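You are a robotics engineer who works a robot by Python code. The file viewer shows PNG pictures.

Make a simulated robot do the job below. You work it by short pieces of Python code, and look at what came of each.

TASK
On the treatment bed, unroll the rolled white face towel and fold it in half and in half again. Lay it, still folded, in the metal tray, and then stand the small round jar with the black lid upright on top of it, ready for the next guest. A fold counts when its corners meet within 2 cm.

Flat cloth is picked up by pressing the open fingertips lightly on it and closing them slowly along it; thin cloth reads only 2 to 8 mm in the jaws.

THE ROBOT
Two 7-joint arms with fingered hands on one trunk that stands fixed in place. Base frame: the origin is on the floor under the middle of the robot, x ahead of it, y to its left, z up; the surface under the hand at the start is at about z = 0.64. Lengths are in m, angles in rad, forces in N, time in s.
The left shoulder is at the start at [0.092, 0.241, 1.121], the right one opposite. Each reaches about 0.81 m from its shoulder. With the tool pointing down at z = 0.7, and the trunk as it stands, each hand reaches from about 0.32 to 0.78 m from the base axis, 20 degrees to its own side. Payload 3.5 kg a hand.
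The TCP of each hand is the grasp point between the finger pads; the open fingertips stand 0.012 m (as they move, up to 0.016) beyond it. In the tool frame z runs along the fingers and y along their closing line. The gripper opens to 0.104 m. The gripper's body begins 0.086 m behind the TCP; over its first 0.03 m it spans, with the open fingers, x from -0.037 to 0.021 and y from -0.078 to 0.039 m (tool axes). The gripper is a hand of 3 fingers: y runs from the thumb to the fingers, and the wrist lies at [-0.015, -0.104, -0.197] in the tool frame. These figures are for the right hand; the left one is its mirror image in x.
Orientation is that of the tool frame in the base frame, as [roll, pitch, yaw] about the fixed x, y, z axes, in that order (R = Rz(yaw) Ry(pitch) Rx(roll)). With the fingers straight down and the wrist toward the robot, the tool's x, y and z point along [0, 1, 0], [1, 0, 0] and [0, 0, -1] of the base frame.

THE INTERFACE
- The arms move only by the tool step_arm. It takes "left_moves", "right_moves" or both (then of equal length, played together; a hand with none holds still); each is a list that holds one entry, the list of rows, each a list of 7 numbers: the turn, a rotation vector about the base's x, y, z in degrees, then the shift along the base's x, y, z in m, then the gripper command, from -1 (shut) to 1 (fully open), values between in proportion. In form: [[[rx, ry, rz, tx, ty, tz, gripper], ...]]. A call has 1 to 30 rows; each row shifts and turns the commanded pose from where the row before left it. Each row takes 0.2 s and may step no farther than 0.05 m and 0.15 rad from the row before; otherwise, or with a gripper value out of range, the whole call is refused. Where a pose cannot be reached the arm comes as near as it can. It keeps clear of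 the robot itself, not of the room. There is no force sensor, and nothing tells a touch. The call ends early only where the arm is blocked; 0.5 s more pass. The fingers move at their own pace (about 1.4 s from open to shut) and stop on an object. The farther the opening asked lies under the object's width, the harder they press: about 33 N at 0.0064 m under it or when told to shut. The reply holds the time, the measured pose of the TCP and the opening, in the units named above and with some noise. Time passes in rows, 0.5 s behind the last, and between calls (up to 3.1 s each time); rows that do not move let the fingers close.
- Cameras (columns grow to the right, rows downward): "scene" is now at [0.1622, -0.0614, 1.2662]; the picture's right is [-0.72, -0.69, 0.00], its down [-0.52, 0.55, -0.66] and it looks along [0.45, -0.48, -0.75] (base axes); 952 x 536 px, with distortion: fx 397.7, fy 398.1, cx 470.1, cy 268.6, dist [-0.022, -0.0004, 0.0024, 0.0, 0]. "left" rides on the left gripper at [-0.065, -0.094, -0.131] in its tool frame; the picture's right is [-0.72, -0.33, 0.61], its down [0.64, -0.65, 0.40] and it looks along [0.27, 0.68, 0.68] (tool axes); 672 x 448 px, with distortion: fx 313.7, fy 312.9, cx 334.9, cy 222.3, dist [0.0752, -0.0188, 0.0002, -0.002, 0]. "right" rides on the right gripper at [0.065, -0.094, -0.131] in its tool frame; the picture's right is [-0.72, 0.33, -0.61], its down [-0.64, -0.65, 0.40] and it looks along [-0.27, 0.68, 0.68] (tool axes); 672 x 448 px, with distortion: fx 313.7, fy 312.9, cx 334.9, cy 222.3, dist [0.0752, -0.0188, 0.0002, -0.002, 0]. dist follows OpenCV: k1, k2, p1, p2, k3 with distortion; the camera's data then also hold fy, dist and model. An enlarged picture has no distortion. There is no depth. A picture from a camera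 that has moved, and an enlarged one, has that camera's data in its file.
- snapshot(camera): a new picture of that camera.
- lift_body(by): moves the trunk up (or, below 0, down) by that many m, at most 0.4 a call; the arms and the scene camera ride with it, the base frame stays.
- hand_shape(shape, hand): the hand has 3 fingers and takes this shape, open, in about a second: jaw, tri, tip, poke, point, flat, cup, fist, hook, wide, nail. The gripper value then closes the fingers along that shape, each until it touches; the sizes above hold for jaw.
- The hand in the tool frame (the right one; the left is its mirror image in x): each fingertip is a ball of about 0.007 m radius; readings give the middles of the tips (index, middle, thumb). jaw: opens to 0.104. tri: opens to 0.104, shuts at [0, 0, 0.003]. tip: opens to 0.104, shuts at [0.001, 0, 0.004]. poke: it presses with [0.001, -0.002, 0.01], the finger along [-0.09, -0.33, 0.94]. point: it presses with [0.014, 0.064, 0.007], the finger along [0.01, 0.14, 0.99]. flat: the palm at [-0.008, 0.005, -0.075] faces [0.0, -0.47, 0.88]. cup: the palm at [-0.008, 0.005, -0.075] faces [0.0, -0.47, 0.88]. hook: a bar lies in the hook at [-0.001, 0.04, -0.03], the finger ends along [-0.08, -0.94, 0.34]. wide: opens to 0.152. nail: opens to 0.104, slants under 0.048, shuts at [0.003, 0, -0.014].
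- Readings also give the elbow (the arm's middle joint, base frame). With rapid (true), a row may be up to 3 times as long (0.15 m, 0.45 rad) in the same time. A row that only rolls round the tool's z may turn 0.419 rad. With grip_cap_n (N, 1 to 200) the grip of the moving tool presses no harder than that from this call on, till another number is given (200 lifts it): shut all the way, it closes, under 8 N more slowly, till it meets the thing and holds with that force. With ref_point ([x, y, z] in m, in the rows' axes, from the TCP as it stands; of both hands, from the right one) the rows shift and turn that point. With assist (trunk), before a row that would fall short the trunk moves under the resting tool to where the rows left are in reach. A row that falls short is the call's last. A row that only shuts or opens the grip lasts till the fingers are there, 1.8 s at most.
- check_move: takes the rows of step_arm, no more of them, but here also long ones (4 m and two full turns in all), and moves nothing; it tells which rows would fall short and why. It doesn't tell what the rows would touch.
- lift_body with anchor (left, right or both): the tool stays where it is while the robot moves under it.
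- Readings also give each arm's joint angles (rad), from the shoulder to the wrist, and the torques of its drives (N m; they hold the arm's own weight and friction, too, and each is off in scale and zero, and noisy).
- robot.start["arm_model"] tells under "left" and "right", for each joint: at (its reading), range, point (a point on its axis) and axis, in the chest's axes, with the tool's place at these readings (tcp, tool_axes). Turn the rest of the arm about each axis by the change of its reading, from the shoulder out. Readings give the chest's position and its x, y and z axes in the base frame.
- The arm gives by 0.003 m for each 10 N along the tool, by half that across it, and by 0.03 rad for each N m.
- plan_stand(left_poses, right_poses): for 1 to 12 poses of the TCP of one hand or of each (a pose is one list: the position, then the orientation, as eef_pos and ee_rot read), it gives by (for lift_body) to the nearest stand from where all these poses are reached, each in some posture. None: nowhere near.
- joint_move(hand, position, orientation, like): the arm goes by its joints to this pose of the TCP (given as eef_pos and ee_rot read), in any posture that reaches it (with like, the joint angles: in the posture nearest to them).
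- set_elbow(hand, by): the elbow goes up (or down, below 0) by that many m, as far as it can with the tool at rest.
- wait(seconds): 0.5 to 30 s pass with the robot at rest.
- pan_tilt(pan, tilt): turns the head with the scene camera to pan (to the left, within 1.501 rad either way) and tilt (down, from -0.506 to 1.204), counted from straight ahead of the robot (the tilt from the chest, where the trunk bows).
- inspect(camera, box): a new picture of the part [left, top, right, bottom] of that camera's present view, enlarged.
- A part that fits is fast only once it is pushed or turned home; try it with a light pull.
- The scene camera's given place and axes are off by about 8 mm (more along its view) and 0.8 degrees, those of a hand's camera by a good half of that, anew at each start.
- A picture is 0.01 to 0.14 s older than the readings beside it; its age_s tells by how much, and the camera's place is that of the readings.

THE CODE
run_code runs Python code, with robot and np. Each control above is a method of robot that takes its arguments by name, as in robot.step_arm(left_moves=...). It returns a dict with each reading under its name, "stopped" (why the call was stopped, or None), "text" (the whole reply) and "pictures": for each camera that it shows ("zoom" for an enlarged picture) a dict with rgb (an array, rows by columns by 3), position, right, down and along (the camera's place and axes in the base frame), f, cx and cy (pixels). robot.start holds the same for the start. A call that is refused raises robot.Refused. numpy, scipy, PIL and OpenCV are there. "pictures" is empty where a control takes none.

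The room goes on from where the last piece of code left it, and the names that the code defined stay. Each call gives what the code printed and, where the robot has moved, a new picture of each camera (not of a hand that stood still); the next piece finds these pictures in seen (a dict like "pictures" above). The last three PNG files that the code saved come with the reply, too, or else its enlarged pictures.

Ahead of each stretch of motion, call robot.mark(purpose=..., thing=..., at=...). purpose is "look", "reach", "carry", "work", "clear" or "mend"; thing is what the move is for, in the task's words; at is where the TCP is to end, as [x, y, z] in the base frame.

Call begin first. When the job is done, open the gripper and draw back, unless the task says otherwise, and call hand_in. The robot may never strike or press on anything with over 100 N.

Request:
begin()

```text
The code runs in /workdir/runs/start0.
clock: 0.0
left_eef_pos: [0.5628, 0.069, 0.9334]
left_ee_rot: [-3.141, -0.001, 1.571]
left_opening: 0.1037
left_shape: jaw
left_fingertips: [[-0.006, 0.0583, 0.0031], [0.0108, 0.0591, 0.0044], [0.0004, -0.0589, 0.0029]]
left_joint angles: [1.25, 0.278, -0.887, 1.833, 0.503, -1.854, 0.969]
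left_joint torques: [12.56, -0.01, 5.85, 2.17, -0.35, 0.44, -0.28]
left_elbow: [0.3591, 0.3026, 0.9896]
right_eef_pos: [0.3693, -0.384, 0.8679]
right_ee_rot: [-3.14, -0.001, 1.571]
right_opening: 0.1037
right_shape: jaw
right_fingertips: [[0.0059, 0.0578, 0.0023], [-0.0112, 0.0594, 0.0041], [0.0006, -0.0584, 0.0025]]
right_joint angles: [-0.518, 1.025, 0.714, 2.492, 0.941, -1.272, 0.518]
right_joint torques: [1.94, 6.91, 4.79, 1.77, -0.23, 0.53, 0.04]
right_elbow: [0.0164, -0.5103, 0.9987]
trunk travel left (down, up): [-0.219, 0.535]
chest position: [0.0717, -0.0007, 1.1258]
chest axes: [[0.9794, 0.0, -0.2018], [0.0, 1.0, 0.0], [0.2018, 0.0, 0.9794]]
head pan, tilt: [-0.808, 0.853]
at 0 s; pictures: scene, right, left
```

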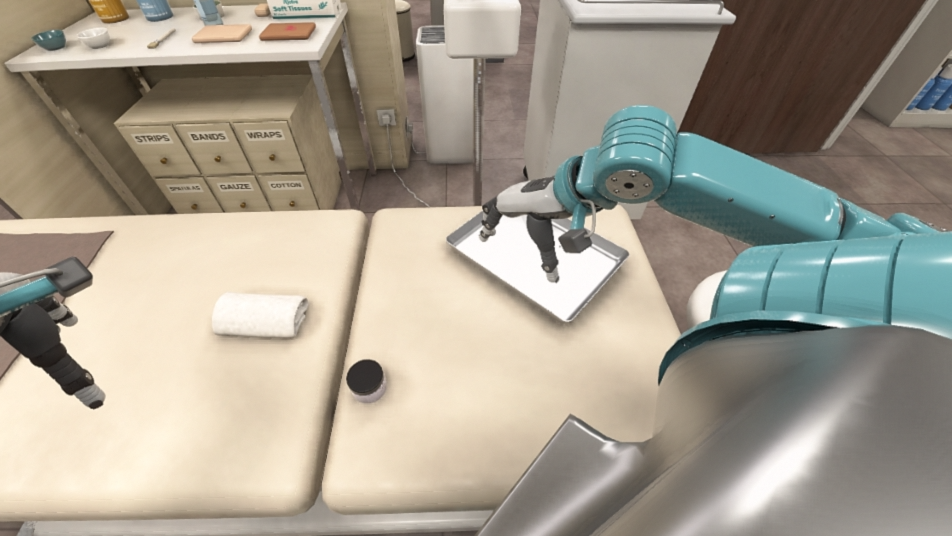

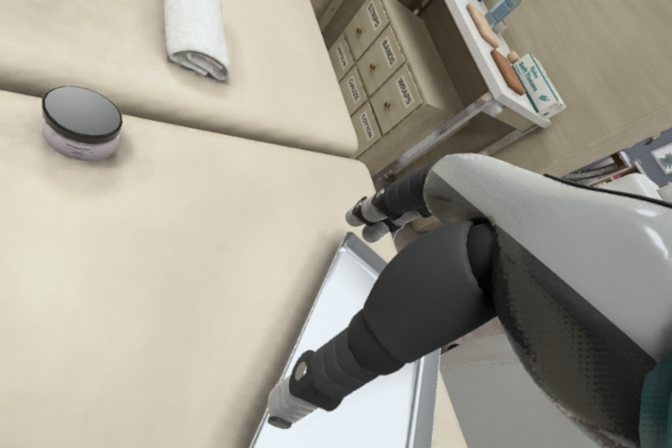

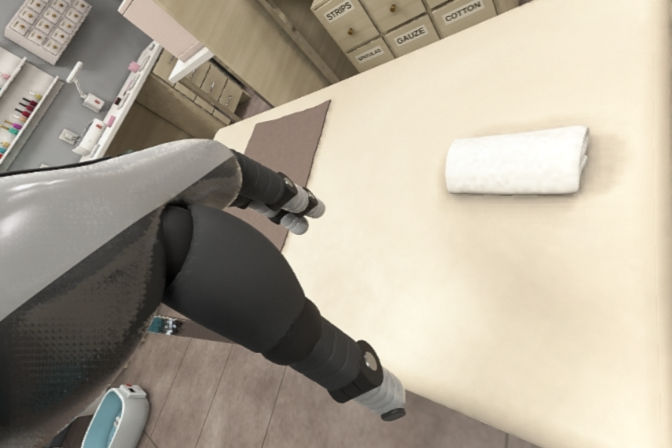

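```python
import numpy as np, cv2
from PIL import Image
print(robot.start.keys())
for k,v in robot.start['pictures'].items():
    print(k,{a:(b if a!='rgb' else b.shape) for a,b in v.items()})
print(robot.start['arm_model'])
r=robot.inspect(camera='scene',box=[190,270,330,360])
z=r['pictures']['zoom']; print({a:(b if a!='rgb' else b.shape) for a,b in z.items()})
Image.fromarray(z['rgb']).save('a.png')
r=robot.inspect(camera='left',box=[430,100,610,220])
z=r['pictures']['zoom']
Image.fromarray(z['rgb']).save('b.png')
r=robot.inspect(camera='right',box=[130,0,280,100])
z=r['pictures']['zoom']
Image.fromarray(z['rgb']).save('c.png')
```

```text
dict_keys(['stopped', 'text', 'clock', 'left_eef_pos', 'left_ee_rot', 'left_opening', 'left_shape', 'left_fingertips', 'left_joint angles', 'left_joint torques', 'left_elbow', 'right_eef_pos', 'right_ee_rot', 'right_opening', 'right_shape', 'right_fingertips', 'right_joint angles', 'right_joint torques', 'right_elbow', 'trunk travel left (down, up)', 'chest position', 'chest axes', 'head pan, tilt', 'pictures', 'arm_model'])
scene {'position': array([ 0.1622, -0.0614,  1.2662]), 'right': array([-0.7235, -0.6903,  0.    ]), 'down': array([-0.5202,  0.5452, -0.6574]), 'along': array([ 0.4539, -0.4757, -0.7535]), 'f': 397.7, 'cx': 470.1, 'cy': 268.6, 'fy': 398.1, 'dist': array([-0.022 , -0.0004,  0.0024,  0.    ,  0.    ]), 'model': 'radial', 'age_s': 0.04, 'rgb': (536, 952, 3)}
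right {'position': array([ 0.2773, -0.3183,  1.001 ]), 'right': array([ 0.3267, -0.7185,  0.614 ]), 'down': array([-0.6522, -0.6415, -0.4037]), 'along': array([ 0.6841, -0.2686, -0.6782]), 'f': 313.7, 'cx': 334.9, 'cy': 222.3, 'fy': 312.9, 'dist': array([ 0.0752, -0.0188,  0.0002, -0.002 ,  0.    ]), 'model': 'radial', 'age_s': 0.022, 'rgb': (448, 672, 3)}
left {'position': array([0.4704, 0.0038, 1.0642]), 'right': array([-0.3249, -0.7197, -0.6135]), 'down': array([-0.654 ,  0.6397, -0.404 ]), 'along': array([ 0.6832,  0.27  , -0.6785]), 'f': 313.7, 'cx': 334.9, 'cy': 222.3, 'fy': 312.9, 'dist': array([ 0.0752, -0.0188,  0.0002, -0.002 ,  0.    ]), 'model': 'radial', 'age_s': 0.046, 'rgb': (448, 672, 3)}
{'left': {'at': [1.25035, 0.27821, -0.88733, 1.83329, 0.50231, -1.85406, 0.96883], 'range': [[-1.15192, 2.96706], [-0.40143, 2.56563], [-2.56563, 2.56563], [0.03491, 2.51327], [-2.86234, 2.86234], [-2.00713, 2.00713], [-3.00197, 3.00197]], 'point': [[0.02, 0.1735, 0.0], [0.02, 0.2405, 0.0], [0.1026, 0.2654, -0.0274], [0.3068, 0.3019, -0.076], [0.3485, 0.2335, -0.0277], [0.3769, 0.0836, 0.0845], [0.4182, 0.0837, 0.0481]], 'axis': [[0.0, -1.0, 0.0], [0.315, 0.0, 0.9491], [-0.9126, -0.2746, 0.3028], [-0.0797, -0.6072, -0.7906], [-0.1504, 0.7913, -0.5926], [-0.5443, -0.5667, -0.6186], [-0.7504, -0.0008, 0.661]], 'slides': [False, False, False, False, False, False, False], 'tcp': [0.519, 0.0687, -0.0877], 'tool_axes': [[-0.0009, 1.0, 0.0002], [0.9795, 0.0008, 0.2015], [0.2015, 0.0004, -0.9795]]}, 'right': {'at': [-0.51749, 1.02381, 0.71384, 2.49233, 0.94126, -1.27165, 0.51819], 'range': [[-1.15192, 2.96706], [-0.40143, 2.56563], [-2.56563, 2.56563], [0.03491, 2.51327], [-2.86234, 2.86234], [-2.00713, 2.00713], [-3.00197, 3.00197]], 'point': [[0.02, -0.1735, 0.0], [0.02, -0.2405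, 0.0], [-0.0033, -0.3178, -0.0409], [-0.0308, -0.5079, -0.1331], [0.0547, -0.4883, -0.1003], [0.2003, -0.3985, -0.0193], [0.2416, -0.3985, -0.0557]], 'axis': [[0.0, -1.0, 0.0], [-0.8691, 0.0, 0.4947], [-0.2573, -0.8541, -0.452], [-0.2496, -0.3931, 0.8849], [0.7694, 0.4744, 0.4278], [0.3283, -0.8681, 0.3722], [0.7504, 0.0003, -0.661]], 'slides': [False, False, False, False, False, False, False], 'tcp': [0.3423, -0.3833, -0.1915], 'tool_axes': [[-0.001, 1.0, -0.0006], [0.9795, 0.0011, 0.2015], [0.2015, -0.0004, -0.9795]]}}
{'position': array([ 0.1622, -0.0614,  1.2662]), 'right': array([-0.7235, -0.6903,  0.    ]), 'down': array([-0.5202,  0.5452, -0.6574]), 'along': array([ 0.4539, -0.4757, -0.7535]), 'f': 2348.5, 'cx': 1727.0, 'cy': -5.7, 'age_s': 0.04, 'rgb': (537, 952, 3)}
at 0 s; pictures: a.png, b.png, c.png
```

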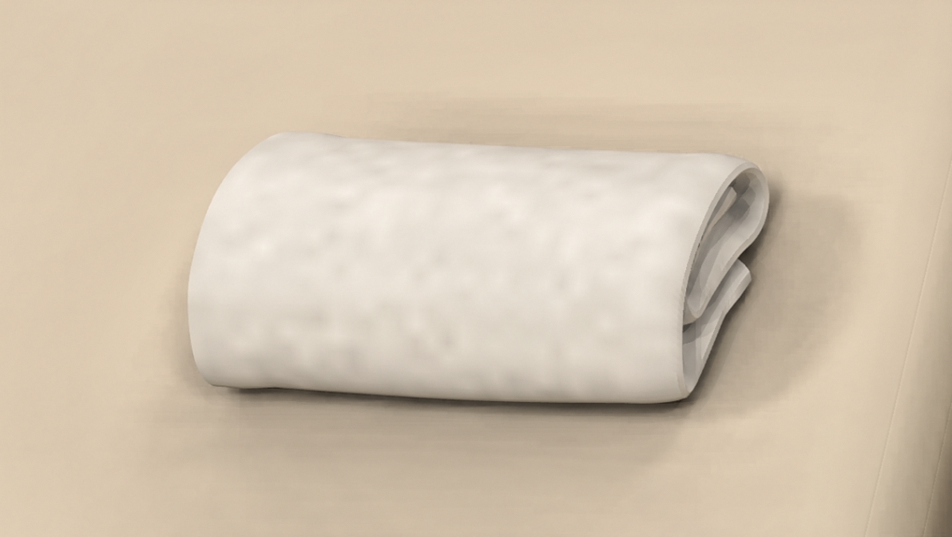

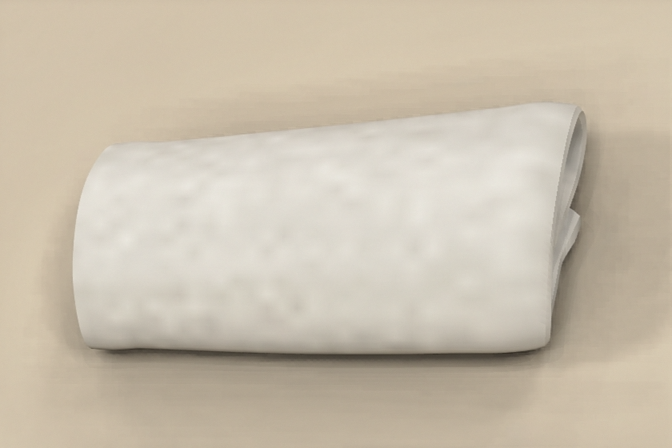

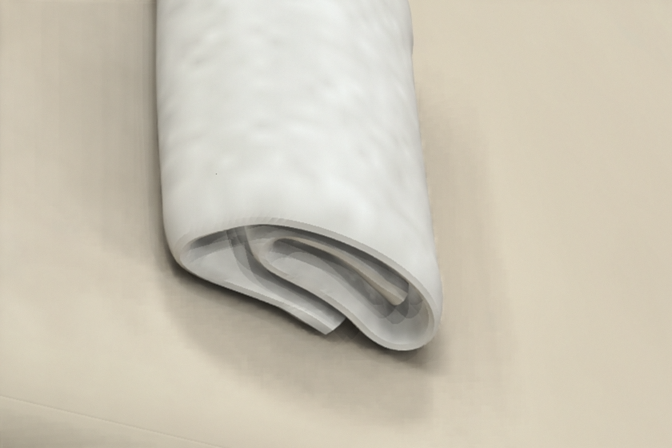

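```python
from scipy.spatial.transform import Rotation as Rot
def ray(c,uv):
    u,v=uv
    if 'dist' in c and c.get('dist') is not None:
        K=np.array([[c['f'],0,c['cx']],[0,c.get('fy',c['f']),c['cy']],[0,0,1]])
        p=cv2.undistortPoints(np.array([[[u,v]]],float),K,np.array(c['dist'],float))[0,0]
    else:
        p=[(u-c['cx'])/c['f'],(v-c['cy'])/c.get('fy',c['f'])]
    d=p[0]*np.array(c['right'])+p[1]*np.array(c['down'])+np.array(c['along'])
    return np.array(c['position']),d/np.linalg.norm(d)
def onz(c,uv,z):
    o,d=ray(c,uv); return o+d*(z-o[2])/d[2]
def proj(c,P):
    P=np.atleast_2d(P)-np.array(c['position'])
    X=np.stack([P@c['right'],P@c['down'],P@c['along']],1)
    K=np.array([[c['f'],0,c['cx']],[0,c.get('fy',c['f']),c['cy']],[0,0,1]])
    dist=np.array(c['dist'],float) if c.get('dist') is not None else np.zeros(5)
    return cv2.projectPoints(X.reshape(-1,1,3),np.zeros(3),np.zeros(3),K,dist)[0].reshape(-1,2)
def tri(*obs):
    A=np.zeros((3,3));b=np.zeros(3);R=[]
    for c,uv in obs:
        o,d=ray(c,uv);M=np.eye(3)-np.outer(d,d);A+=M;b+=M@o;R.append((o,M))
    p=np.linalg.solve(A,b)
    return p,[round(float(np.linalg.norm(M@(p-o))),4) for o,M in R]
np.set_printoptions(precision=4,suppress=True,linewidth=150)
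def zoom(cam,box,name=None):
    z=robot.inspect(camera=cam,box=box)['pictures']['zoom']
    if name: Image.fromarray(z['rgb']).save(name)
    return z
S0=robot.start['pictures']
za=zoom('scene',[270,280,330,345],'a.png')
zb=zoom('right',[155,35,245,95],'b.png')
zc=zoom('scene',[330,340,410,420],'c.png')
for z in (za,zb,zc): print(z['f'],z['cx'],z['cy'])
```

```text
3271.3 1881.1 -92.5
2385.8 1328.4 1388.1
2659.7 1147.3 -477.1
at 0 s; pictures: a.png, b.png, c.png
```

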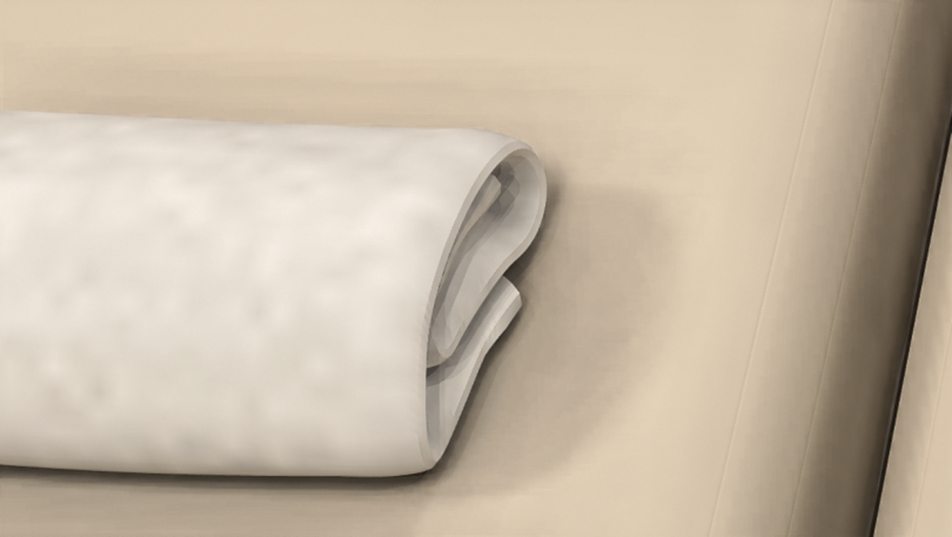

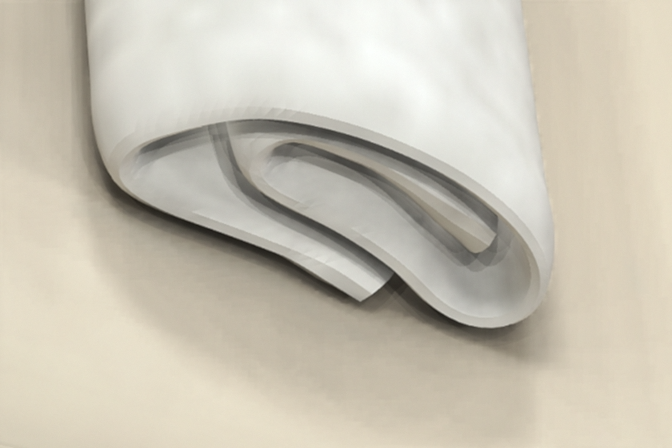

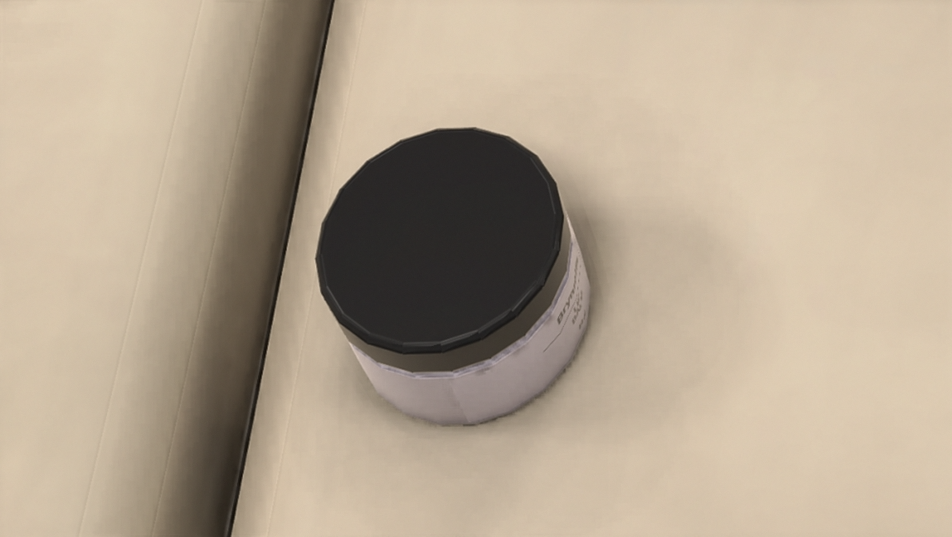

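```python
print('free end corner',tri((za,(521,301)),(zb,(361,301))))
print('near bend',tri((za,(432,468)),(zb,(118,180))))
zd=zoom('right',[25,70,145,175],'d.png')
print('lid centre approx',tri((S0['scene'],(365,376)),(S0['right'],(81.5,111))))
print('tray corner',tri((S0['scene'],(446,239)),(S0['right'],(349,233))))
def topview(c,z,x0,x1,y0,y1,s=1000,name=None,grid=0.05):
    H=int((x1-x0)*s);W=int((y1-y0)*s)
    xs=x1-(np.arange(H)+.5)/s; ys=y1-(np.arange(W)+.5)/s
    X,Y=np.meshgrid(xs,ys,indexing='ij')
    P=np.stack([X.ravel(),Y.ravel(),np.full(X.size,z)],1)
    Q=P-np.array(c['position']); a=Q@c['right'];b=Q@c['down'];w=Q@c['along']
    x=a/w;y=b/w
    if c.get('dist') is not None:
        k1,k2,p1,p2,k3=c['dist'];r2=x*x+y*y;f=1+k1*r2+k2*r2*r2
        bad=r2>3.0
        x,y=x*f+2*p1*x*y+p2*(r2+2*x*x),y*f+p1*(r2+2*y*y)+2*p2*x*y
        x[bad]=-99
    u=(x*c['f']+c['cx']);v=(y*c.get('fy',c['f'])+c['cy']);u[w<=0]=-99
    im=cv2.remap(c['rgb'],u.reshape(H,W).astype(np.float32),v.reshape(H,W).astype(np.float32),cv2.INTER_CUBIC)
    if grid:
        ov=im.copy()
        for gx in np.arange(np.ceil(x0/grid)*grid,x1,grid):
            r=int((x1-gx)*s);cv2.line(ov,(0,r),(W,r),(0,0,255),1);cv2.putText(im,'%.2f'%gx,(2,r-2),0,0.4,(255,0,0),1);cv2.putText(ov,'%.2f'%gx,(2,r-2),0,0.4,(255,0,0),1)
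        for gy in np.arange(np.ceil(y0/grid)*grid,y1,grid):
            q=int((y1-gy)*s);cv2.line(ov,(q,0),(q,H),(0,0,255),1);cv2.putText(im,'%.2f'%gy,(q+2,12),0,0.4,(255,0,0),1);cv2.putText(ov,'%.2f'%gy,(q+2,12),0,0.4,(255,0,0),1)
        im=cv2.addWeighted(im,0.75,ov,0.25,0)
    if name: Image.fromarray(im).save(name)
    return im
topview(S0['scene'],0.64,-0.1,1.2,-1.0,0.5,s=750,name='t.png',grid=0.1);
topview(S0['left'],0.64,-0.1,1.2,-1.0,0.5,s=750,name='t2.png',grid=0.1);
```

```text
free end corner (array([ 0.7008, -0.1583,  0.6247]), [0.0044, 0.0044])
near bend (array([ 0.6714, -0.1195,  0.6301]), [0.0049, 0.0049])
lid centre approx (array([ 0.4874, -0.155 ,  0.6713]), [0.0022, 0.0022])
tray corner (array([ 0.6523, -0.4956,  0.628 ]), [0.0043, 0.0043])
at 0 s; pictures: d.png, t.png, t2.png
```

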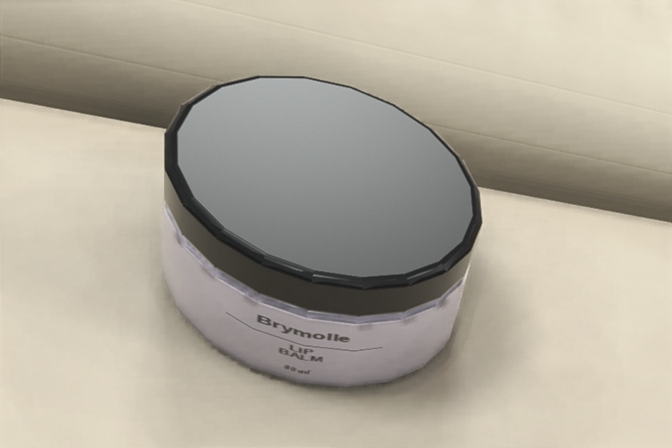

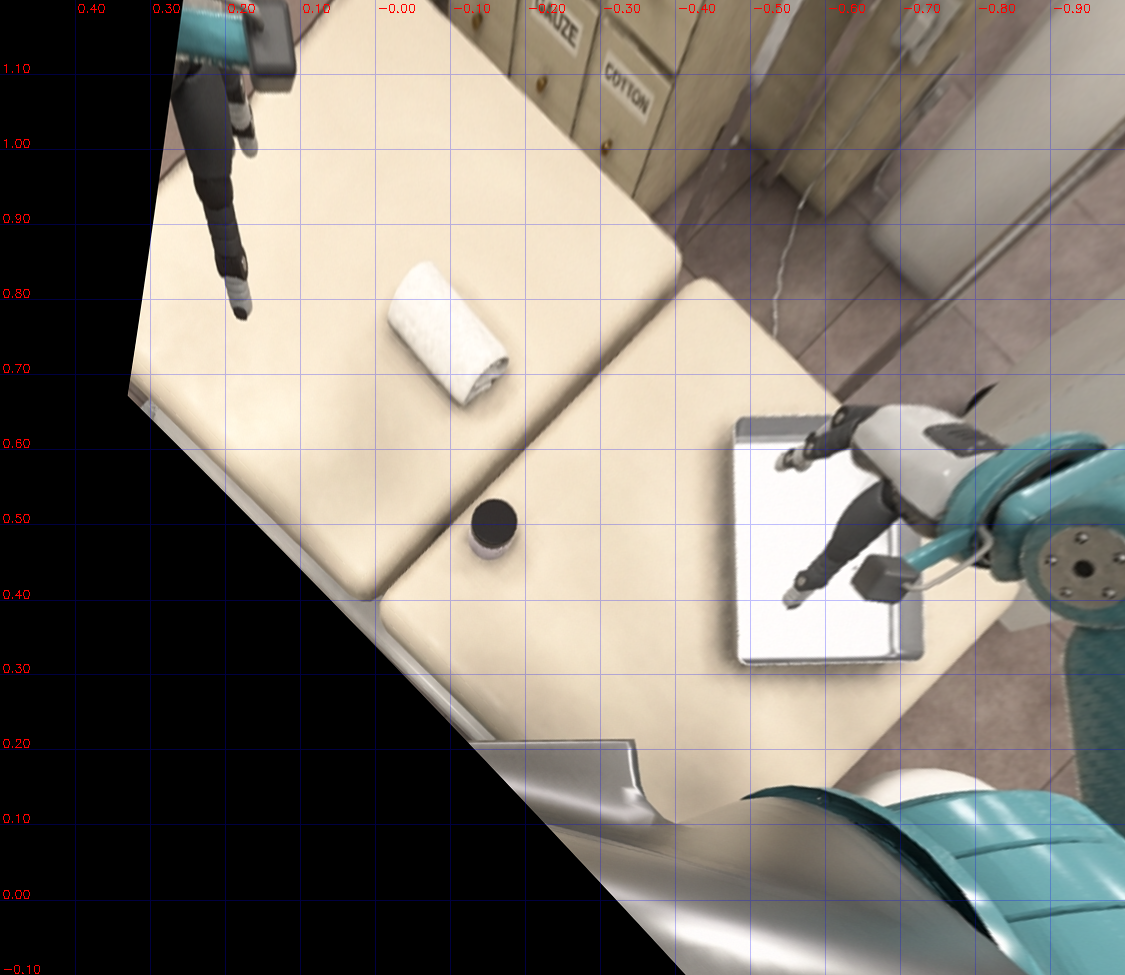

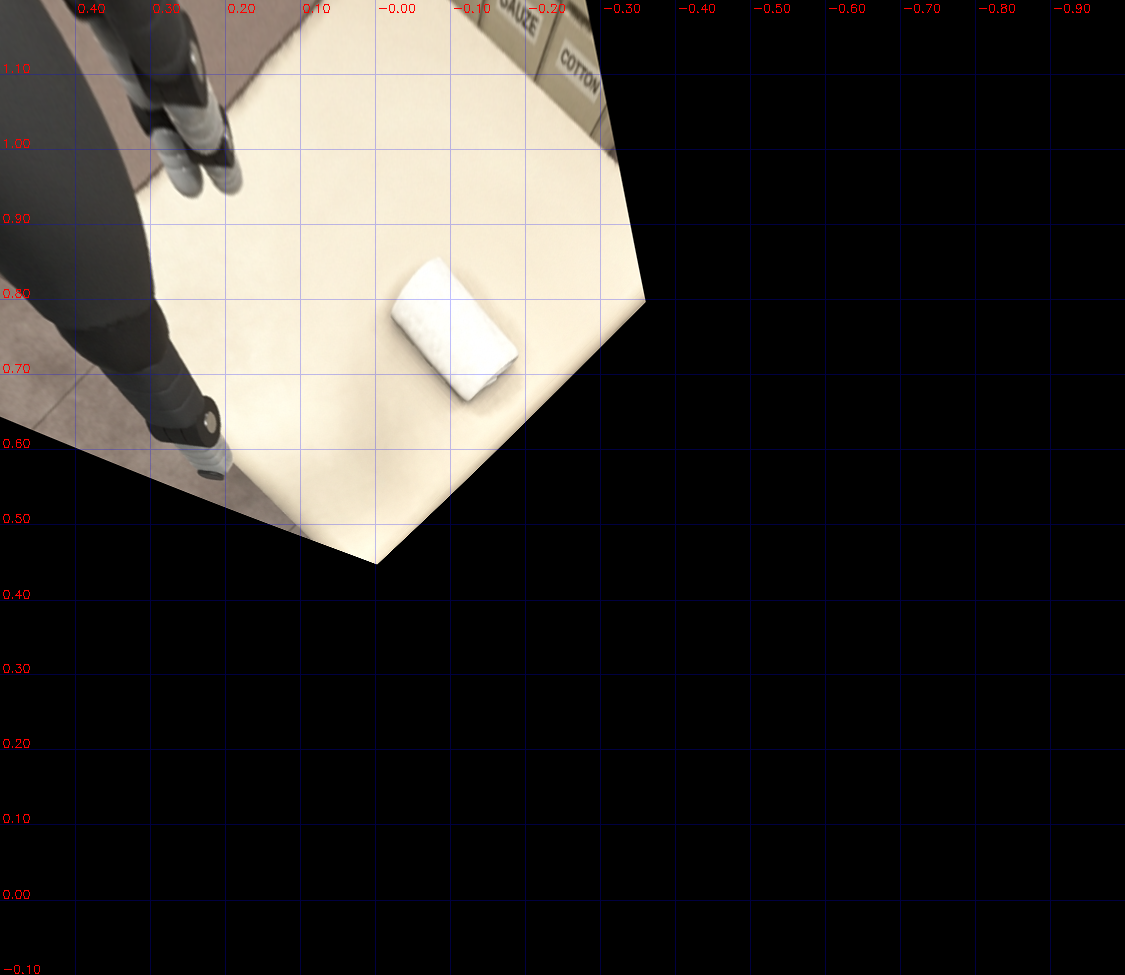

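```python
def Rof(rpy): return Rot.from_euler('xyz',rpy).as_matrix()
def tips(r,h):
    return np.array(r[h+'_eef_pos'])+np.array(r[h+'_fingertips'])@Rof(r[h+'_ee_rot']).T
def mark_pts(c,P,rad=0.007,col=(255,0,0),im=None):
    im=c['rgb'].copy() if im is None else im
    for p in np.atleast_2d(P):
        uv=proj(c,p)[0]; d=(p-c['position'])@c['along']
        cv2.circle(im,(int(uv[0]*16),int(uv[1]*16)),max(16,int(16*c['f']*rad/d)),col,1,cv2.LINE_AA,4)
    return im
st=robot.start
z1=zoom('scene',[20,290,160,420]); Image.fromarray(mark_pts(z1,tips(st,'left'))).save('a.png')
z2=zoom('scene',[460,200,590,300]); Image.fromarray(mark_pts(z2,tips(st,'right'))).save('b.png')
im=np.hstack([mark_pts(S0['left'],tips(st,'left')),mark_pts(S0['right'],tips(st,'right'))]);Image.fromarray(im).save('c.png')
print(proj(z1,tips(st,'left')),proj(z2,tips(st,'right')),z1['f'],z2['f'])
```

```text
[[382.2871 114.7671]
 [305.4933 156.659 ]
 [482.3772 442.6221]] [[281.2168 193.7028]
 [318.3372 164.0526]
 [648.3835 411.4388]] 1590.7 2129.5
at 0 s; pictures: a.png, b.png, c.png
```

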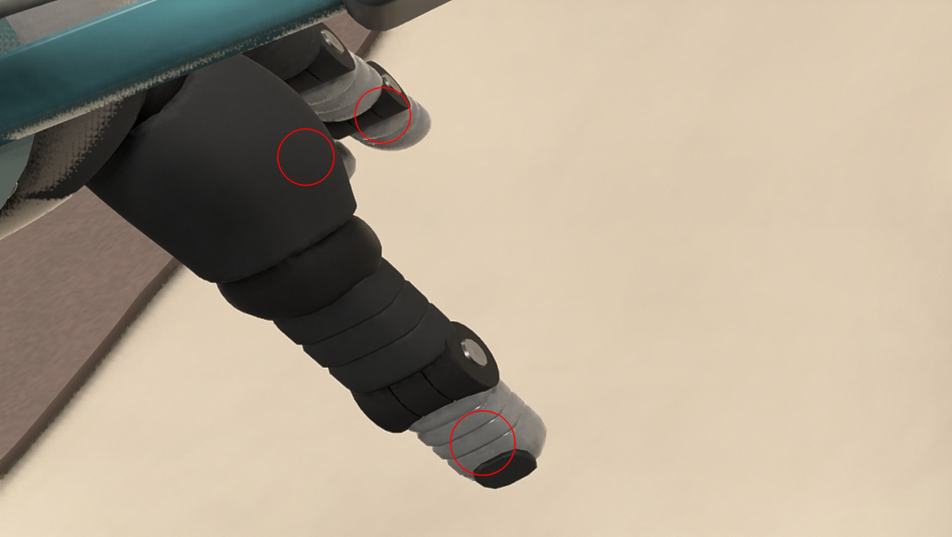

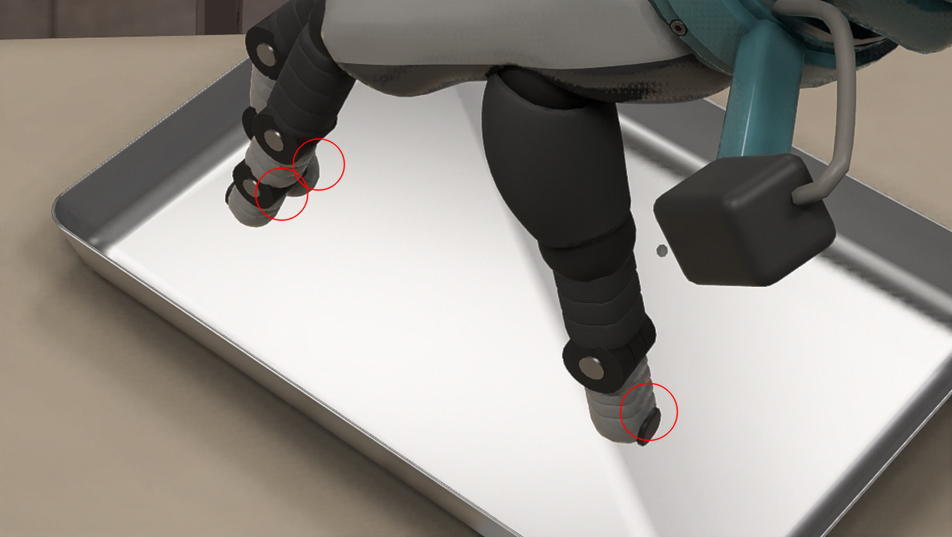

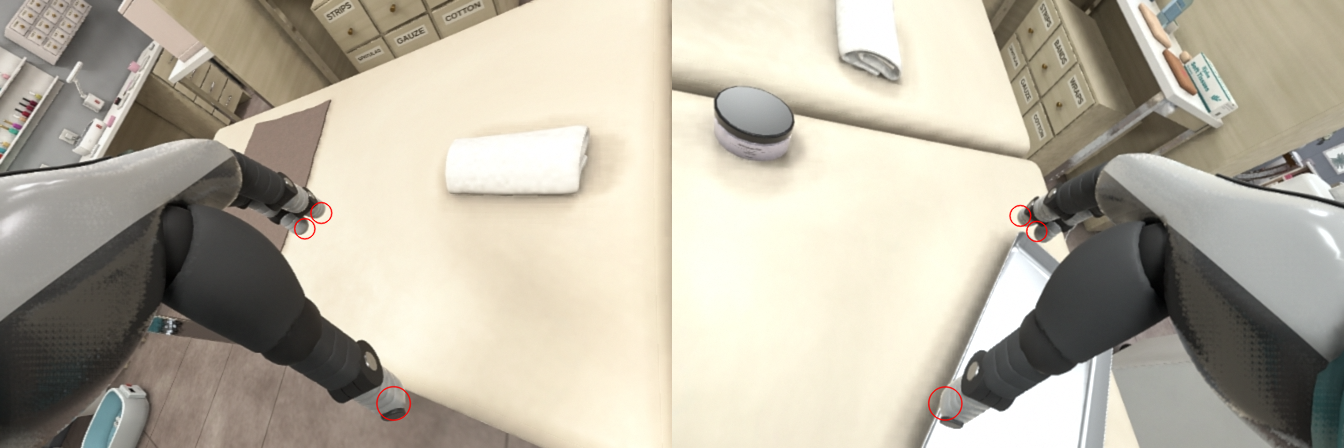

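```python
k1=zoom('scene',[110,110,320,220],'a.png')
k2=zoom('left',[300,0,500,90],'b.png')
k3=zoom('right',[320,0,440,160],'c.png')
for z in (k1,k2,k3): print(z['f'],z['cx'],z['cy'],z['rgb'].shape)
```

```text
1731.6 1608.2 730.6 (537, 952, 3)
1079.2 118.0 756.5 (448, 672, 3)
911.5 206.1 627.7 (448, 672, 3)
at 0 s; pictures: a.png, b.png, c.png
```

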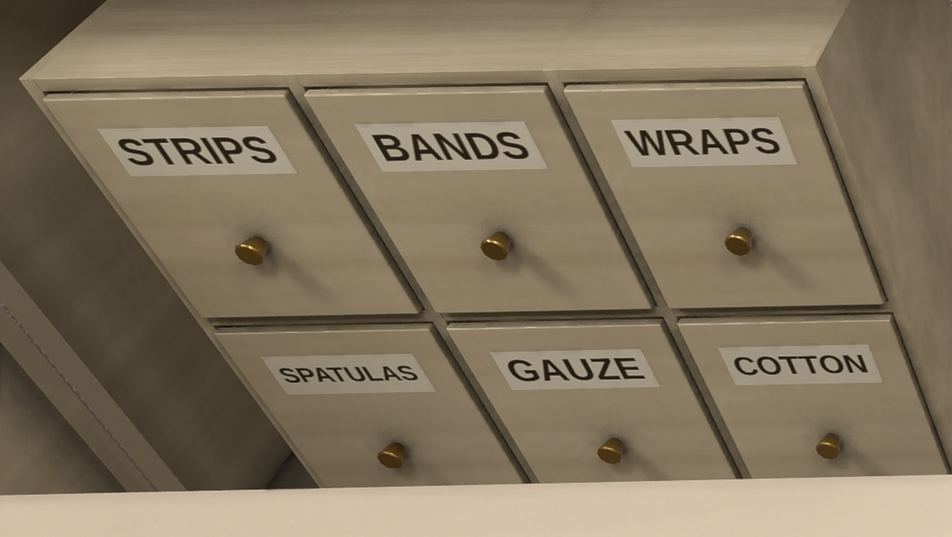

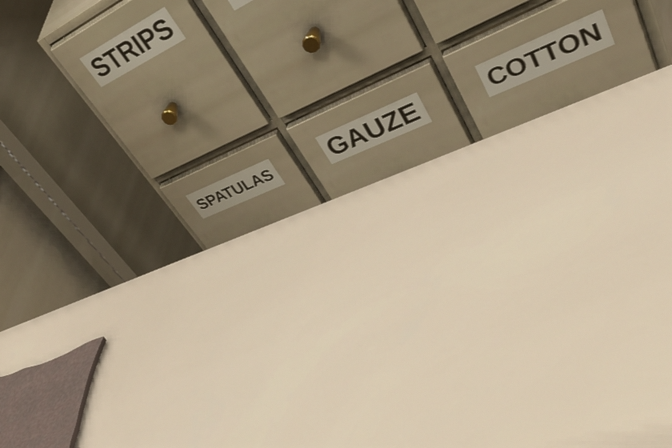

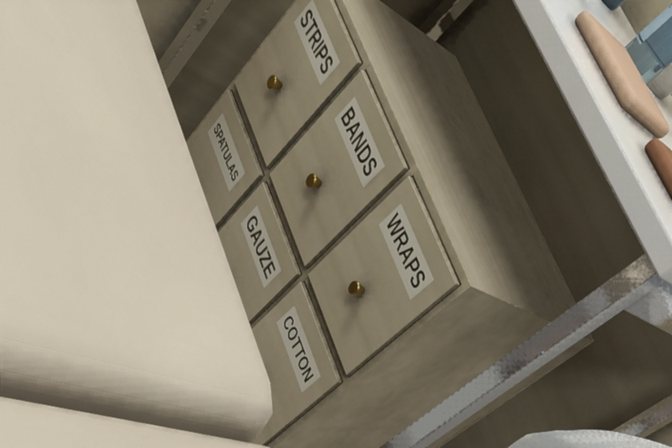

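```python
m1=zoom('scene',[60,205,160,265])
m2=zoom('left',[280,70,380,140])
m3=zoom('right',[310,200,410,270])
Image.fromarray(m1['rgb']).save('a.png');Image.fromarray(m2['rgb']).save('b.png');Image.fromarray(m3['rgb']).save('c.png')
```

```text
at 0 s; pictures: a.png, b.png, c.png
```

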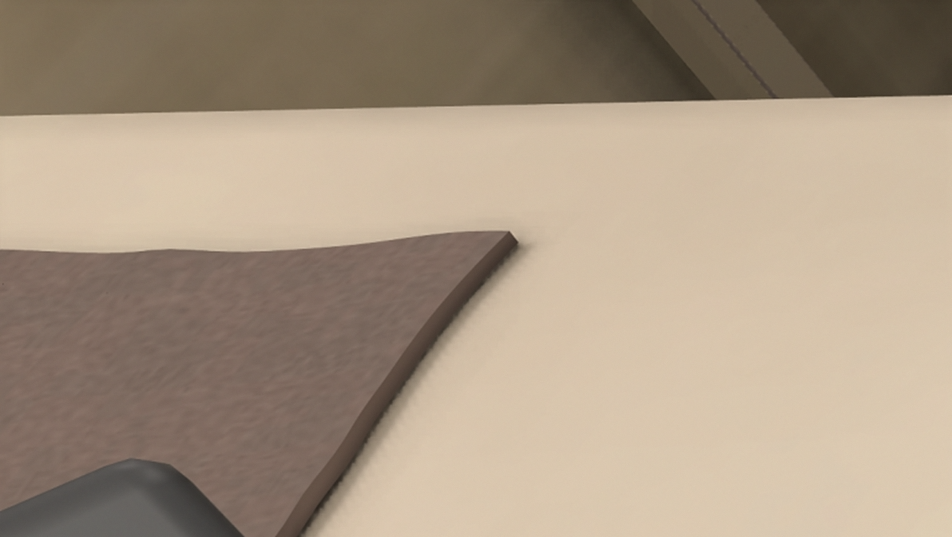

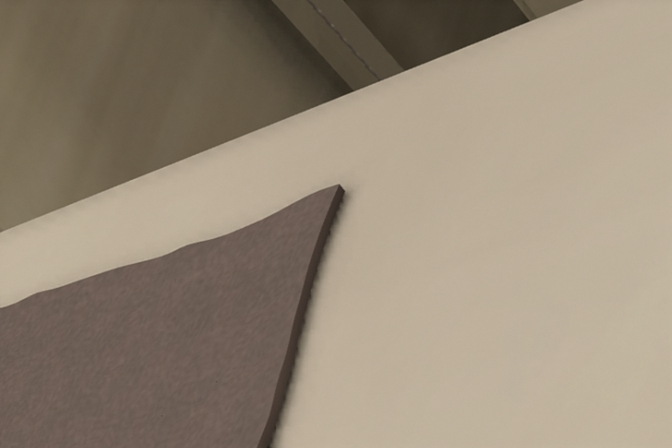

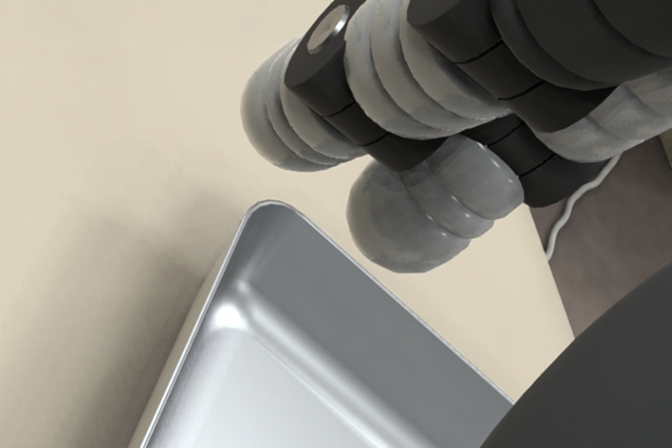

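```python
from scipy.optimize import least_squares
m4=zoom('left',[265,185,355,245])
zl=zoom('left',[430,100,610,220]); zs=zoom('scene',[190,270,330,360])
def corr(c,x):
    # x: 3 shift in the camera's axes, 3 rotvec in the camera's axes
    B=np.stack([c['right'],c['down'],c['along']],1)
    U,_,Vt=np.linalg.svd(B);B=U@Vt
    d=dict(c);d['position']=np.array(c['position'])+B@x[:3]
    B2=B@Rot.from_rotvec(x[3:]).as_matrix()
    d['right'],d['down'],d['along']=B2.T
    return d
feat=[
 [('scene',k1,(252,251)),('left',k2,(170,114)),('right',k3,(274,83))],
 [('scene',k1,(496,246)),('left',k2,(312,40)),('right',k3,(313,181))],
 [('scene',k1,(739,241)),('right',k3,(356,289))],
 [('scene',k1,(818,66)),('right',k3,(467,286))],
 [('scene',k1,(20,78)),('left',k2,(38,40))],
 [('scene',k1,(719,347)),('left',k2,(475,66)),('right',k3,(277,321))],
 [('scene',k1,(882,382)),('left',k2,(614,44)),('right',k3,(303,391))],
 [('scene',k1,(261,357)),('left',k2,(187,195)),('right',k3,(208,130))],
 [('scene',k1,(660,386)),('left',k2,(431,122)),('right',k3,(265,287))],
 [('scene',m1,(518,242)),('left',m2,(344,190))],
 [('scene',za,(521,301)),('right',zb,(361,301)),('left',zl,(579,216))],
 [('scene',z2,(53,213)),('right',m3,(266,201))],
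 [('scene',zc,(440,238)),('right',zd,(323,177))],
]
known=[('scene',z1,(403,122),tips(st,'left')[0]),('scene',z1,(510,450),tips(st,'left')[2]),
       ('scene',z2,(256,200),tips(st,'right')[0]),('scene',z2,(293,171),tips(st,'right')[1]),('scene',z2,(622,415),tips(st,'right')[2]),
       ('right',m3,(403,218),tips(st,'right')[1]),('right',m3,(297,113),tips(st,'right')[0])]
Image.fromarray(mark_pts(m4,tips(st,'left'))).save('a.png');Image.fromarray(mark_pts(m3,tips(st,'right'))).save('b.png')
names=['scene','left','right']
def fit(feat,known):
    P0=[tri(*[(c,uv) for _,c,uv in f])[0] for f in feat]
    def res(p):
        X={n:p[6*i:6*i+6] for i,n in enumerate(names)};out=[]
        for j,f in enumerate(feat):
            for n,c,uv in f:
                out+=list((proj(corr(c,X[n]),p[18+3*j:21+3*j])[0]-uv)/c['f']/0.0012)
        for n,c,uv,P in known:
            d=(P-c['position'])@c['along']
            out+=list((proj(corr(c,X[n]),P)[0]-uv)/c['f']*d/0.0012)
        out+=list(X['scene']/np.array([.004,.004,.009,.008,.008,.008]))
        for n in('left','right'): out+=list(X[n]/np.array([.0025,.0025,.005,.005,.005,.005]))
        return np.array(out)
    s=least_squares(res,np.r_[np.zeros(18),np.ravel(P0)])
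    cov=np.linalg.inv(s.jac.T@s.jac)
    return s,np.sqrt(np.diag(cov))
s,sd=fit(feat,known)
print(s.x[:18].reshape(3,6));print(np.c_[s.x[18:].reshape(-1,3),sd[18:].reshape(-1,3)]);print(np.round(s.fun,1))
```

```text
[[ 0.0018 -0.0006 -0.0113  0.0029  0.0056  0.0055]
 [ 0.0003  0.0025 -0.0005 -0.0035  0.0023  0.0068]
 [-0.0046 -0.0004 -0.0025  0.0036 -0.002  -0.0012]]
[[ 1.9725 -0.2076  0.3896  0.032   0.0044  0.0145]
 [ 1.8169 -0.3611  0.3911  0.0267  0.0056  0.0132]
 [ 1.6539 -0.5145  0.3982  0.0254  0.0075  0.0136]
 [ 1.5745 -0.6052  0.5546  0.0217  0.0081  0.01  ]
 [ 2.1157 -0.1459  0.5246  0.0515  0.0049  0.0183]
 [ 1.7686 -0.4894  0.2267  0.0266  0.0076  0.0163]
 [ 1.6192 -0.5748  0.2254  0.0222  0.0083  0.0151]
 [ 2.1213 -0.1722  0.2075  0.0394  0.0048  0.0201]
 [ 1.7785 -0.423   0.2208  0.027   0.0067  0.0166]
 [ 1.2927  0.0311  0.6045  0.0407  0.0038  0.0231]
 [ 0.6869 -0.1585  0.6391  0.0039  0.0012  0.0043]
 [ 0.6164 -0.4723  0.6676  0.0048  0.0033  0.0053]
 [ 0.4806 -0.1548  0.6814  0.0026  0.001   0.0038]]
[-1.  -0.9 -0.  -2.9 -4.2  1.4 -0.7 -0.8 -0.3 -2.2 -3.5  1.3  0.5 -1.7 -1.6 -0.   0.  -0.1 -0.1 -0.  -0.5 -0.1  0.7 -0.   2.3  3.3  0.6  5.5 10.
 -3.7 -0.4 -1.1 -0.5 -2.  -3.6  1.3  1.2  3.  -0.1  4.1  7.5 -2.3 -0.9 -0.7 -0.4 -2.7 -3.9  1.6 -0.3 -0.2  0.4  0.1  0.3 -1.2 -0.2  0.  -0.1  0.4
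  0.  -0.2 -0.1  0.  -0.4 -0.6 -0.3  0.3 -0.1  1.  -0.4 -0.9  0.9  1.2  0.7  1.1 -0.6  0.4  0.5 -0.8  0.8 -0.2  0.5 -0.2 -1.3  0.4  0.7  0.7  0.1
  1.  -0.1 -0.7  0.5  1.4 -1.9 -0.2 -0.5  0.7 -0.4 -0.2]
at 0 s; pictures: a.png, b.png
```

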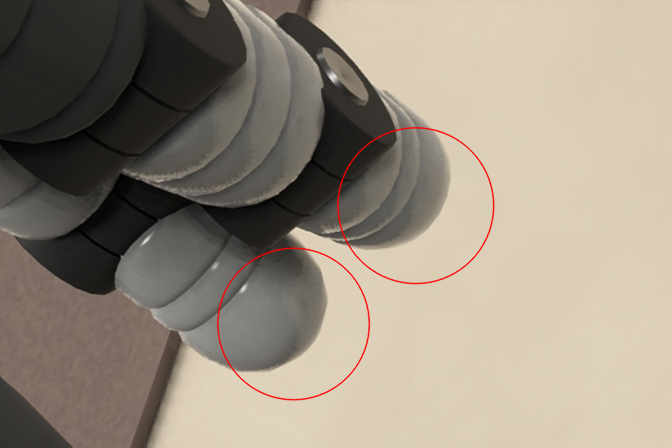

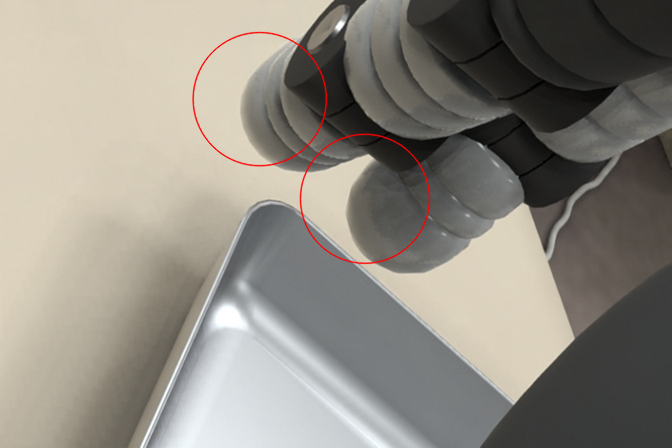

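```python
feat[5][2]=('right',k3,(294,306)); feat[7][2]=('right',k3,(222,113))
known2=known+[('left',m4,(385,182),tips(st,'left')[0]),('left',m4,(258,303),tips(st,'left')[1])]
for kn in (known[:5],known2):
    s,sd=fit(feat,kn)
    print(s.x[:18].reshape(3,6));print(np.c_[s.x[18:].reshape(-1,3),sd[18:].reshape(-1,3)][-4:]);print(np.round(s.fun,1))
X={n:s.x[6*i:6*i+6] for i,n in enumerate(names)}
```

```text
[[ 0.0027  0.0006 -0.011   0.0041  0.0042  0.0075]
 [ 0.001   0.0034  0.0044  0.0002  0.0003  0.0068]
 [-0.0014  0.0006 -0.002  -0.0007 -0.0064 -0.0014]]
[[ 1.3039  0.0317  0.6     0.0404  0.0039  0.0228]
 [ 0.6929 -0.1589  0.6319  0.0047  0.0015  0.0055]
 [ 0.6252 -0.48    0.6564  0.0063  0.0051  0.0073]
 [ 0.4827 -0.1552  0.6767  0.003   0.0011  0.0051]]
[-0.4 -0.2  0.3 -0.3 -0.5  0.2  0.2 -0.2  0.   0.2 -0.  -0.1  0.  -0.1 -0.1  0.  -0.6  1.2  1.2  0.1 -0.5 -0.1  0.6 -0.   0.4  0.1 -0.1  0.3  0.4
 -0.3  0.6 -0.5 -0.2 -0.  -0.5 -0.1  0.4  0.2 -0.5 -0.1  0.  -0.  -0.  -0.1 -0.2 -0.5 -0.6  0.2 -0.2 -0.1  0.2  0.   0.1 -0.4  0.2 -0.1  0.   0.4
  0.  -0.5 -0.3  0.1 -0.1 -0.1 -0.   0.  -0.   1.  -0.5 -1.   0.8  0.7  0.6  0.6 -0.6 -0.3  0.7  0.2 -1.2  0.5  0.5  0.9  0.4  1.4  0.9  0.   0.1
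  1.4 -0.6  0.2 -0.4 -0.1 -1.3 -0.3]
[[ 0.0022  0.0004 -0.0107  0.0039  0.0046  0.0078]
 [ 0.0026  0.0027  0.0039  0.0004 -0.0009  0.0081]
 [-0.0028 -0.0016 -0.002  -0.0013 -0.0054 -0.0014]]
[[ 1.2862  0.0298  0.6101  0.0385  0.0034  0.0216]
 [ 0.6906 -0.1585  0.6351  0.0037  0.0011  0.0043]
 [ 0.6204 -0.4756  0.6624  0.0049  0.0033  0.0055]
 [ 0.4818 -0.1547  0.6797  0.0025  0.001   0.0038]]
[-0.3 -0.3  0.3 -0.2 -0.4  0.1  0.2 -0.2 -0.   0.2 -0.  -0.1  0.  -0.1 -0.1  0.  -0.6  1.3  1.3  0.2 -0.4 -0.1  0.5 -0.   0.4  0.1 -0.1  0.2  0.3
 -0.2  0.5 -0.5 -0.2 -0.2 -0.7 -0.   0.4  0.1 -0.4  0.   0.1 -0.1 -0.1 -0.1 -0.2 -0.5 -0.7  0.3  0.   0.  -0.  -0.   0.  -0.6  0.5 -0.2  0.1  0.7
  0.  -0.2 -0.1  0.  -0.4 -0.6 -0.2  0.2 -0.1  1.3 -0.5 -0.7  0.9  0.7  0.8  0.6 -0.4 -0.3 -0.4 -0.7 -0.1 -0.1  0.  -0.5  0.4 -0.4  0.6  0.1 -1.2
  0.5  0.6  1.   1.   1.1  0.8  0.1 -0.2  1.6 -1.1 -0.6 -0.4 -0.3 -1.1 -0.3]
at 0 s; pictures: none, as the robot has not moved
```

```python
ZB=0.637
C=lambda n,c: corr(c,X[n])
zs_=C('scene',zs); zl_=C('left',zl); zb_=C('right',zb); za_=C('scene',za)
pn1=tri((zs_,(686,398)),(zl_,(548,345)))[0]; pn2=tri((zs_,(208,384)),(zl_,(86,346)))[0]
print('near bend ends',pn1,pn2)
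pn1=onz(zs_,(686,398),ZB+0.006); pn2=onz(zs_,(208,384),ZB+0.006); print(pn1,pn2,np.linalg.norm(pn2-pn1),np.degrees(np.arctan2(*(pn2-pn1)[[1,0]])))
pf1=onz(zs_,(748,160),ZB+0.022); pf2=onz(zs_,(277,133),ZB+0.022); print(pf1,pf2,np.linalg.norm(pf2-pf1),np.degrees(np.arctan2(*(pf2-pf1)[[1,0]])))
U=(pn2-pn1);U[2]=0;U/=np.linalg.norm(U);V=np.array([U[1],-U[0],0])
E=np.array([0.6906,-0.1585,0.6351])
def onplane(c,uv,p,n):
    o,d=ray(c,uv);return o+d*((p-o)@n)/(d@n)
sp=[(361,299),(290,255),(200,226),(140,203),(120,180),(130,148),(180,126),(260,113),(340,122),(420,155),(490,200),(535,255),(535,300),(490,325),(450,310),(400,266),(330,228),(275,198),(254,168),(275,140),(330,146),(400,188),(450,228),(482,252)]
Ps=np.array([onplane(zb_,q,E,U) for q in sp])
cs=np.c_[(Ps-E)@V,Ps[:,2]-E[2],np.r_[0,np.cumsum(np.linalg.norm(np.diff(Ps,axis=0),axis=1))]]
print(U,V);print(cs)
sc=C('scene',S0['scene'])
topview(sc,ZB,0.2,1.1,-0.8,0.4,s=900,name='t.png',grid=0.1);
for n,uv in dict(a=(446,239),b=(567,321),c=(629,253)).items(): print('tray',n,onz(sc,uv,0.660))
```

```text
near bend ends [ 0.6583 -0.1186  0.6424] [ 0.7737 -0.0186  0.6407]
[ 0.658  -0.1186  0.643 ] [ 0.7718 -0.0191  0.643 ] 0.151144308670716 41.16418640593122
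[ 0.7116 -0.1789  0.659 ] [ 0.8358 -0.0781  0.659 ] 0.1599934334831495 39.04167265705259
[0.7528 0.6582 0.    ] [ 0.6582 -0.7528  0.    ]
[[-0.0003  0.0003  0.    ]
 [-0.0158  0.005   0.0162]
 [-0.0325  0.0045  0.0329]
 [-0.0435  0.005   0.0439]
 [-0.0479  0.0087  0.0496]
 [-0.0481  0.0166  0.0576]
 [-0.0417  0.0254  0.0685]
 [-0.0301  0.0346  0.0833]
 [-0.017   0.0392  0.0972]
 [-0.0017  0.0388  0.1124]
 [ 0.0136  0.0348  0.1282]
 [ 0.0262  0.026   0.1437]
 [ 0.0305  0.0151  0.1553]
 [ 0.0248  0.0049  0.167 ]
 [ 0.0162  0.0052  0.1756]
 [ 0.0037  0.0116  0.1897]
 [-0.0111  0.0147  0.2048]
 [-0.0222  0.0171  0.2162]
 [-0.0276  0.0221  0.2235]
 [-0.026   0.03    0.2316]
 [-0.0169  0.0332  0.2412]
 [-0.0025  0.0298  0.2561]
 [ 0.0091  0.0249  0.2687]
 [ 0.0167  0.022   0.2767]]
tray a [ 0.6235 -0.4779  0.66  ]
tray b [ 0.3072 -0.4791  0.66  ]
tray c [ 0.3081 -0.7152  0.66  ]
at 0 s; pictures: t.png
```

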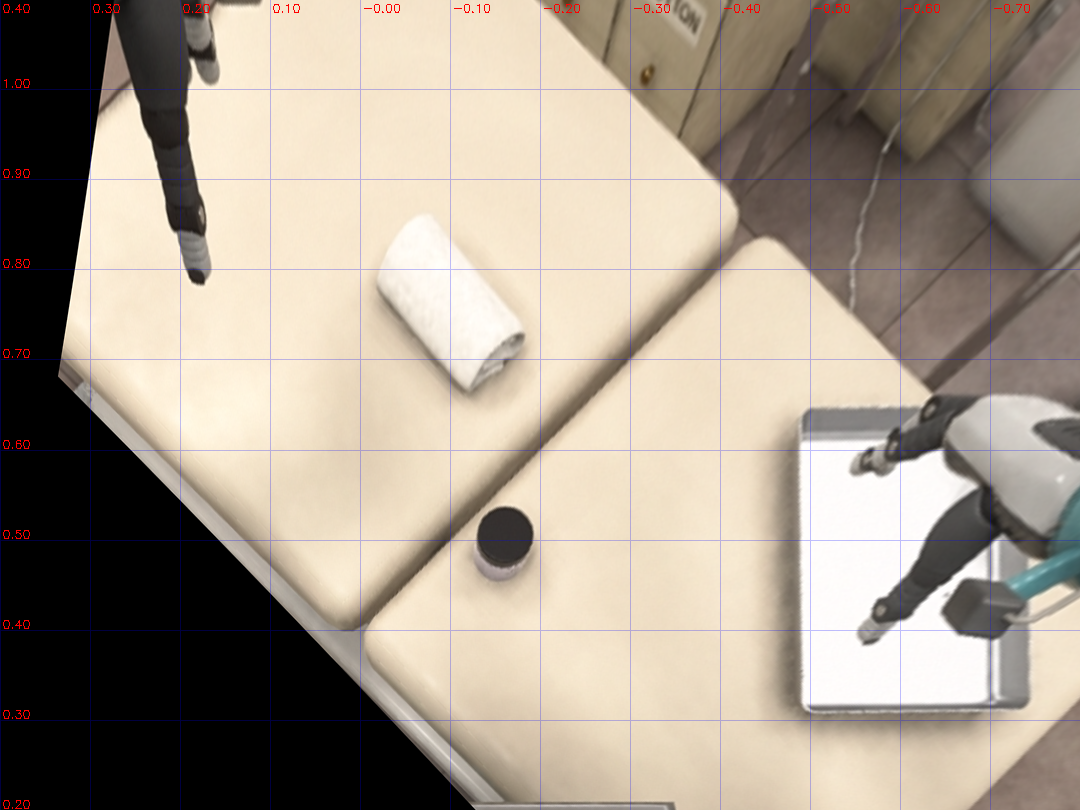

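```python
Z=np.array([0,0,1.])
def Rtool(az,tilt=0,side=0):
    # az: heading (deg) of thumb->fingers; tilt: fingers point toward that heading; side: about tool y
    a=np.radians(az);y=np.array([np.cos(a),np.sin(a),0]);z=-Z;x=np.cross(y,z)
    R=np.stack([x,y,z],1)
    return R@Rot.from_euler('x',-np.radians(tilt)).as_matrix()@Rot.from_euler('y',np.radians(side)).as_matrix()
def pose(p,R): return list(map(float,p))+list(map(float,Rot.from_matrix(R).as_euler('xyz')))
print(Rtool(0,20))
F=E+0.076*U;F[2]=ZB
for t in (0,10,20):
  for nm,p in dict(bend=F-0.045*V,far=F,far2=F+0.03*V).items():
    r=robot.plan_stand(left_poses=[pose(p+0.011*Z,Rtool(-49,t))]);print(t,nm,r['text'])
for nm,p,az in [('f2a',[0.55,0,0.648],41),('f2b',[0.67,0.10,0.648],41),('tray',[0.46,-0.6,0.66],-30),('jar',[0.48,-0.155,0.66],10)]:
    r=robot.plan_stand(right_poses=[pose(p,Rtool(az,0))]);print(nm,r['text'])
```

```text
[[ 0.      0.9397  0.342 ]
 [ 1.      0.      0.    ]
 [ 0.      0.342  -0.9397]]
0 bend by: -0.2
0 far by: None
0 far2 by: None
10 bend by: -0.2
10 far by: -0.2
10 far2 by: None
20 bend by: -0.2
20 far by: -0.2
20 far2 by: None
f2a by: -0.1
f2b by: None
tray by: -0.1
jar by: 0.0
at 0 s; pictures: scene
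```

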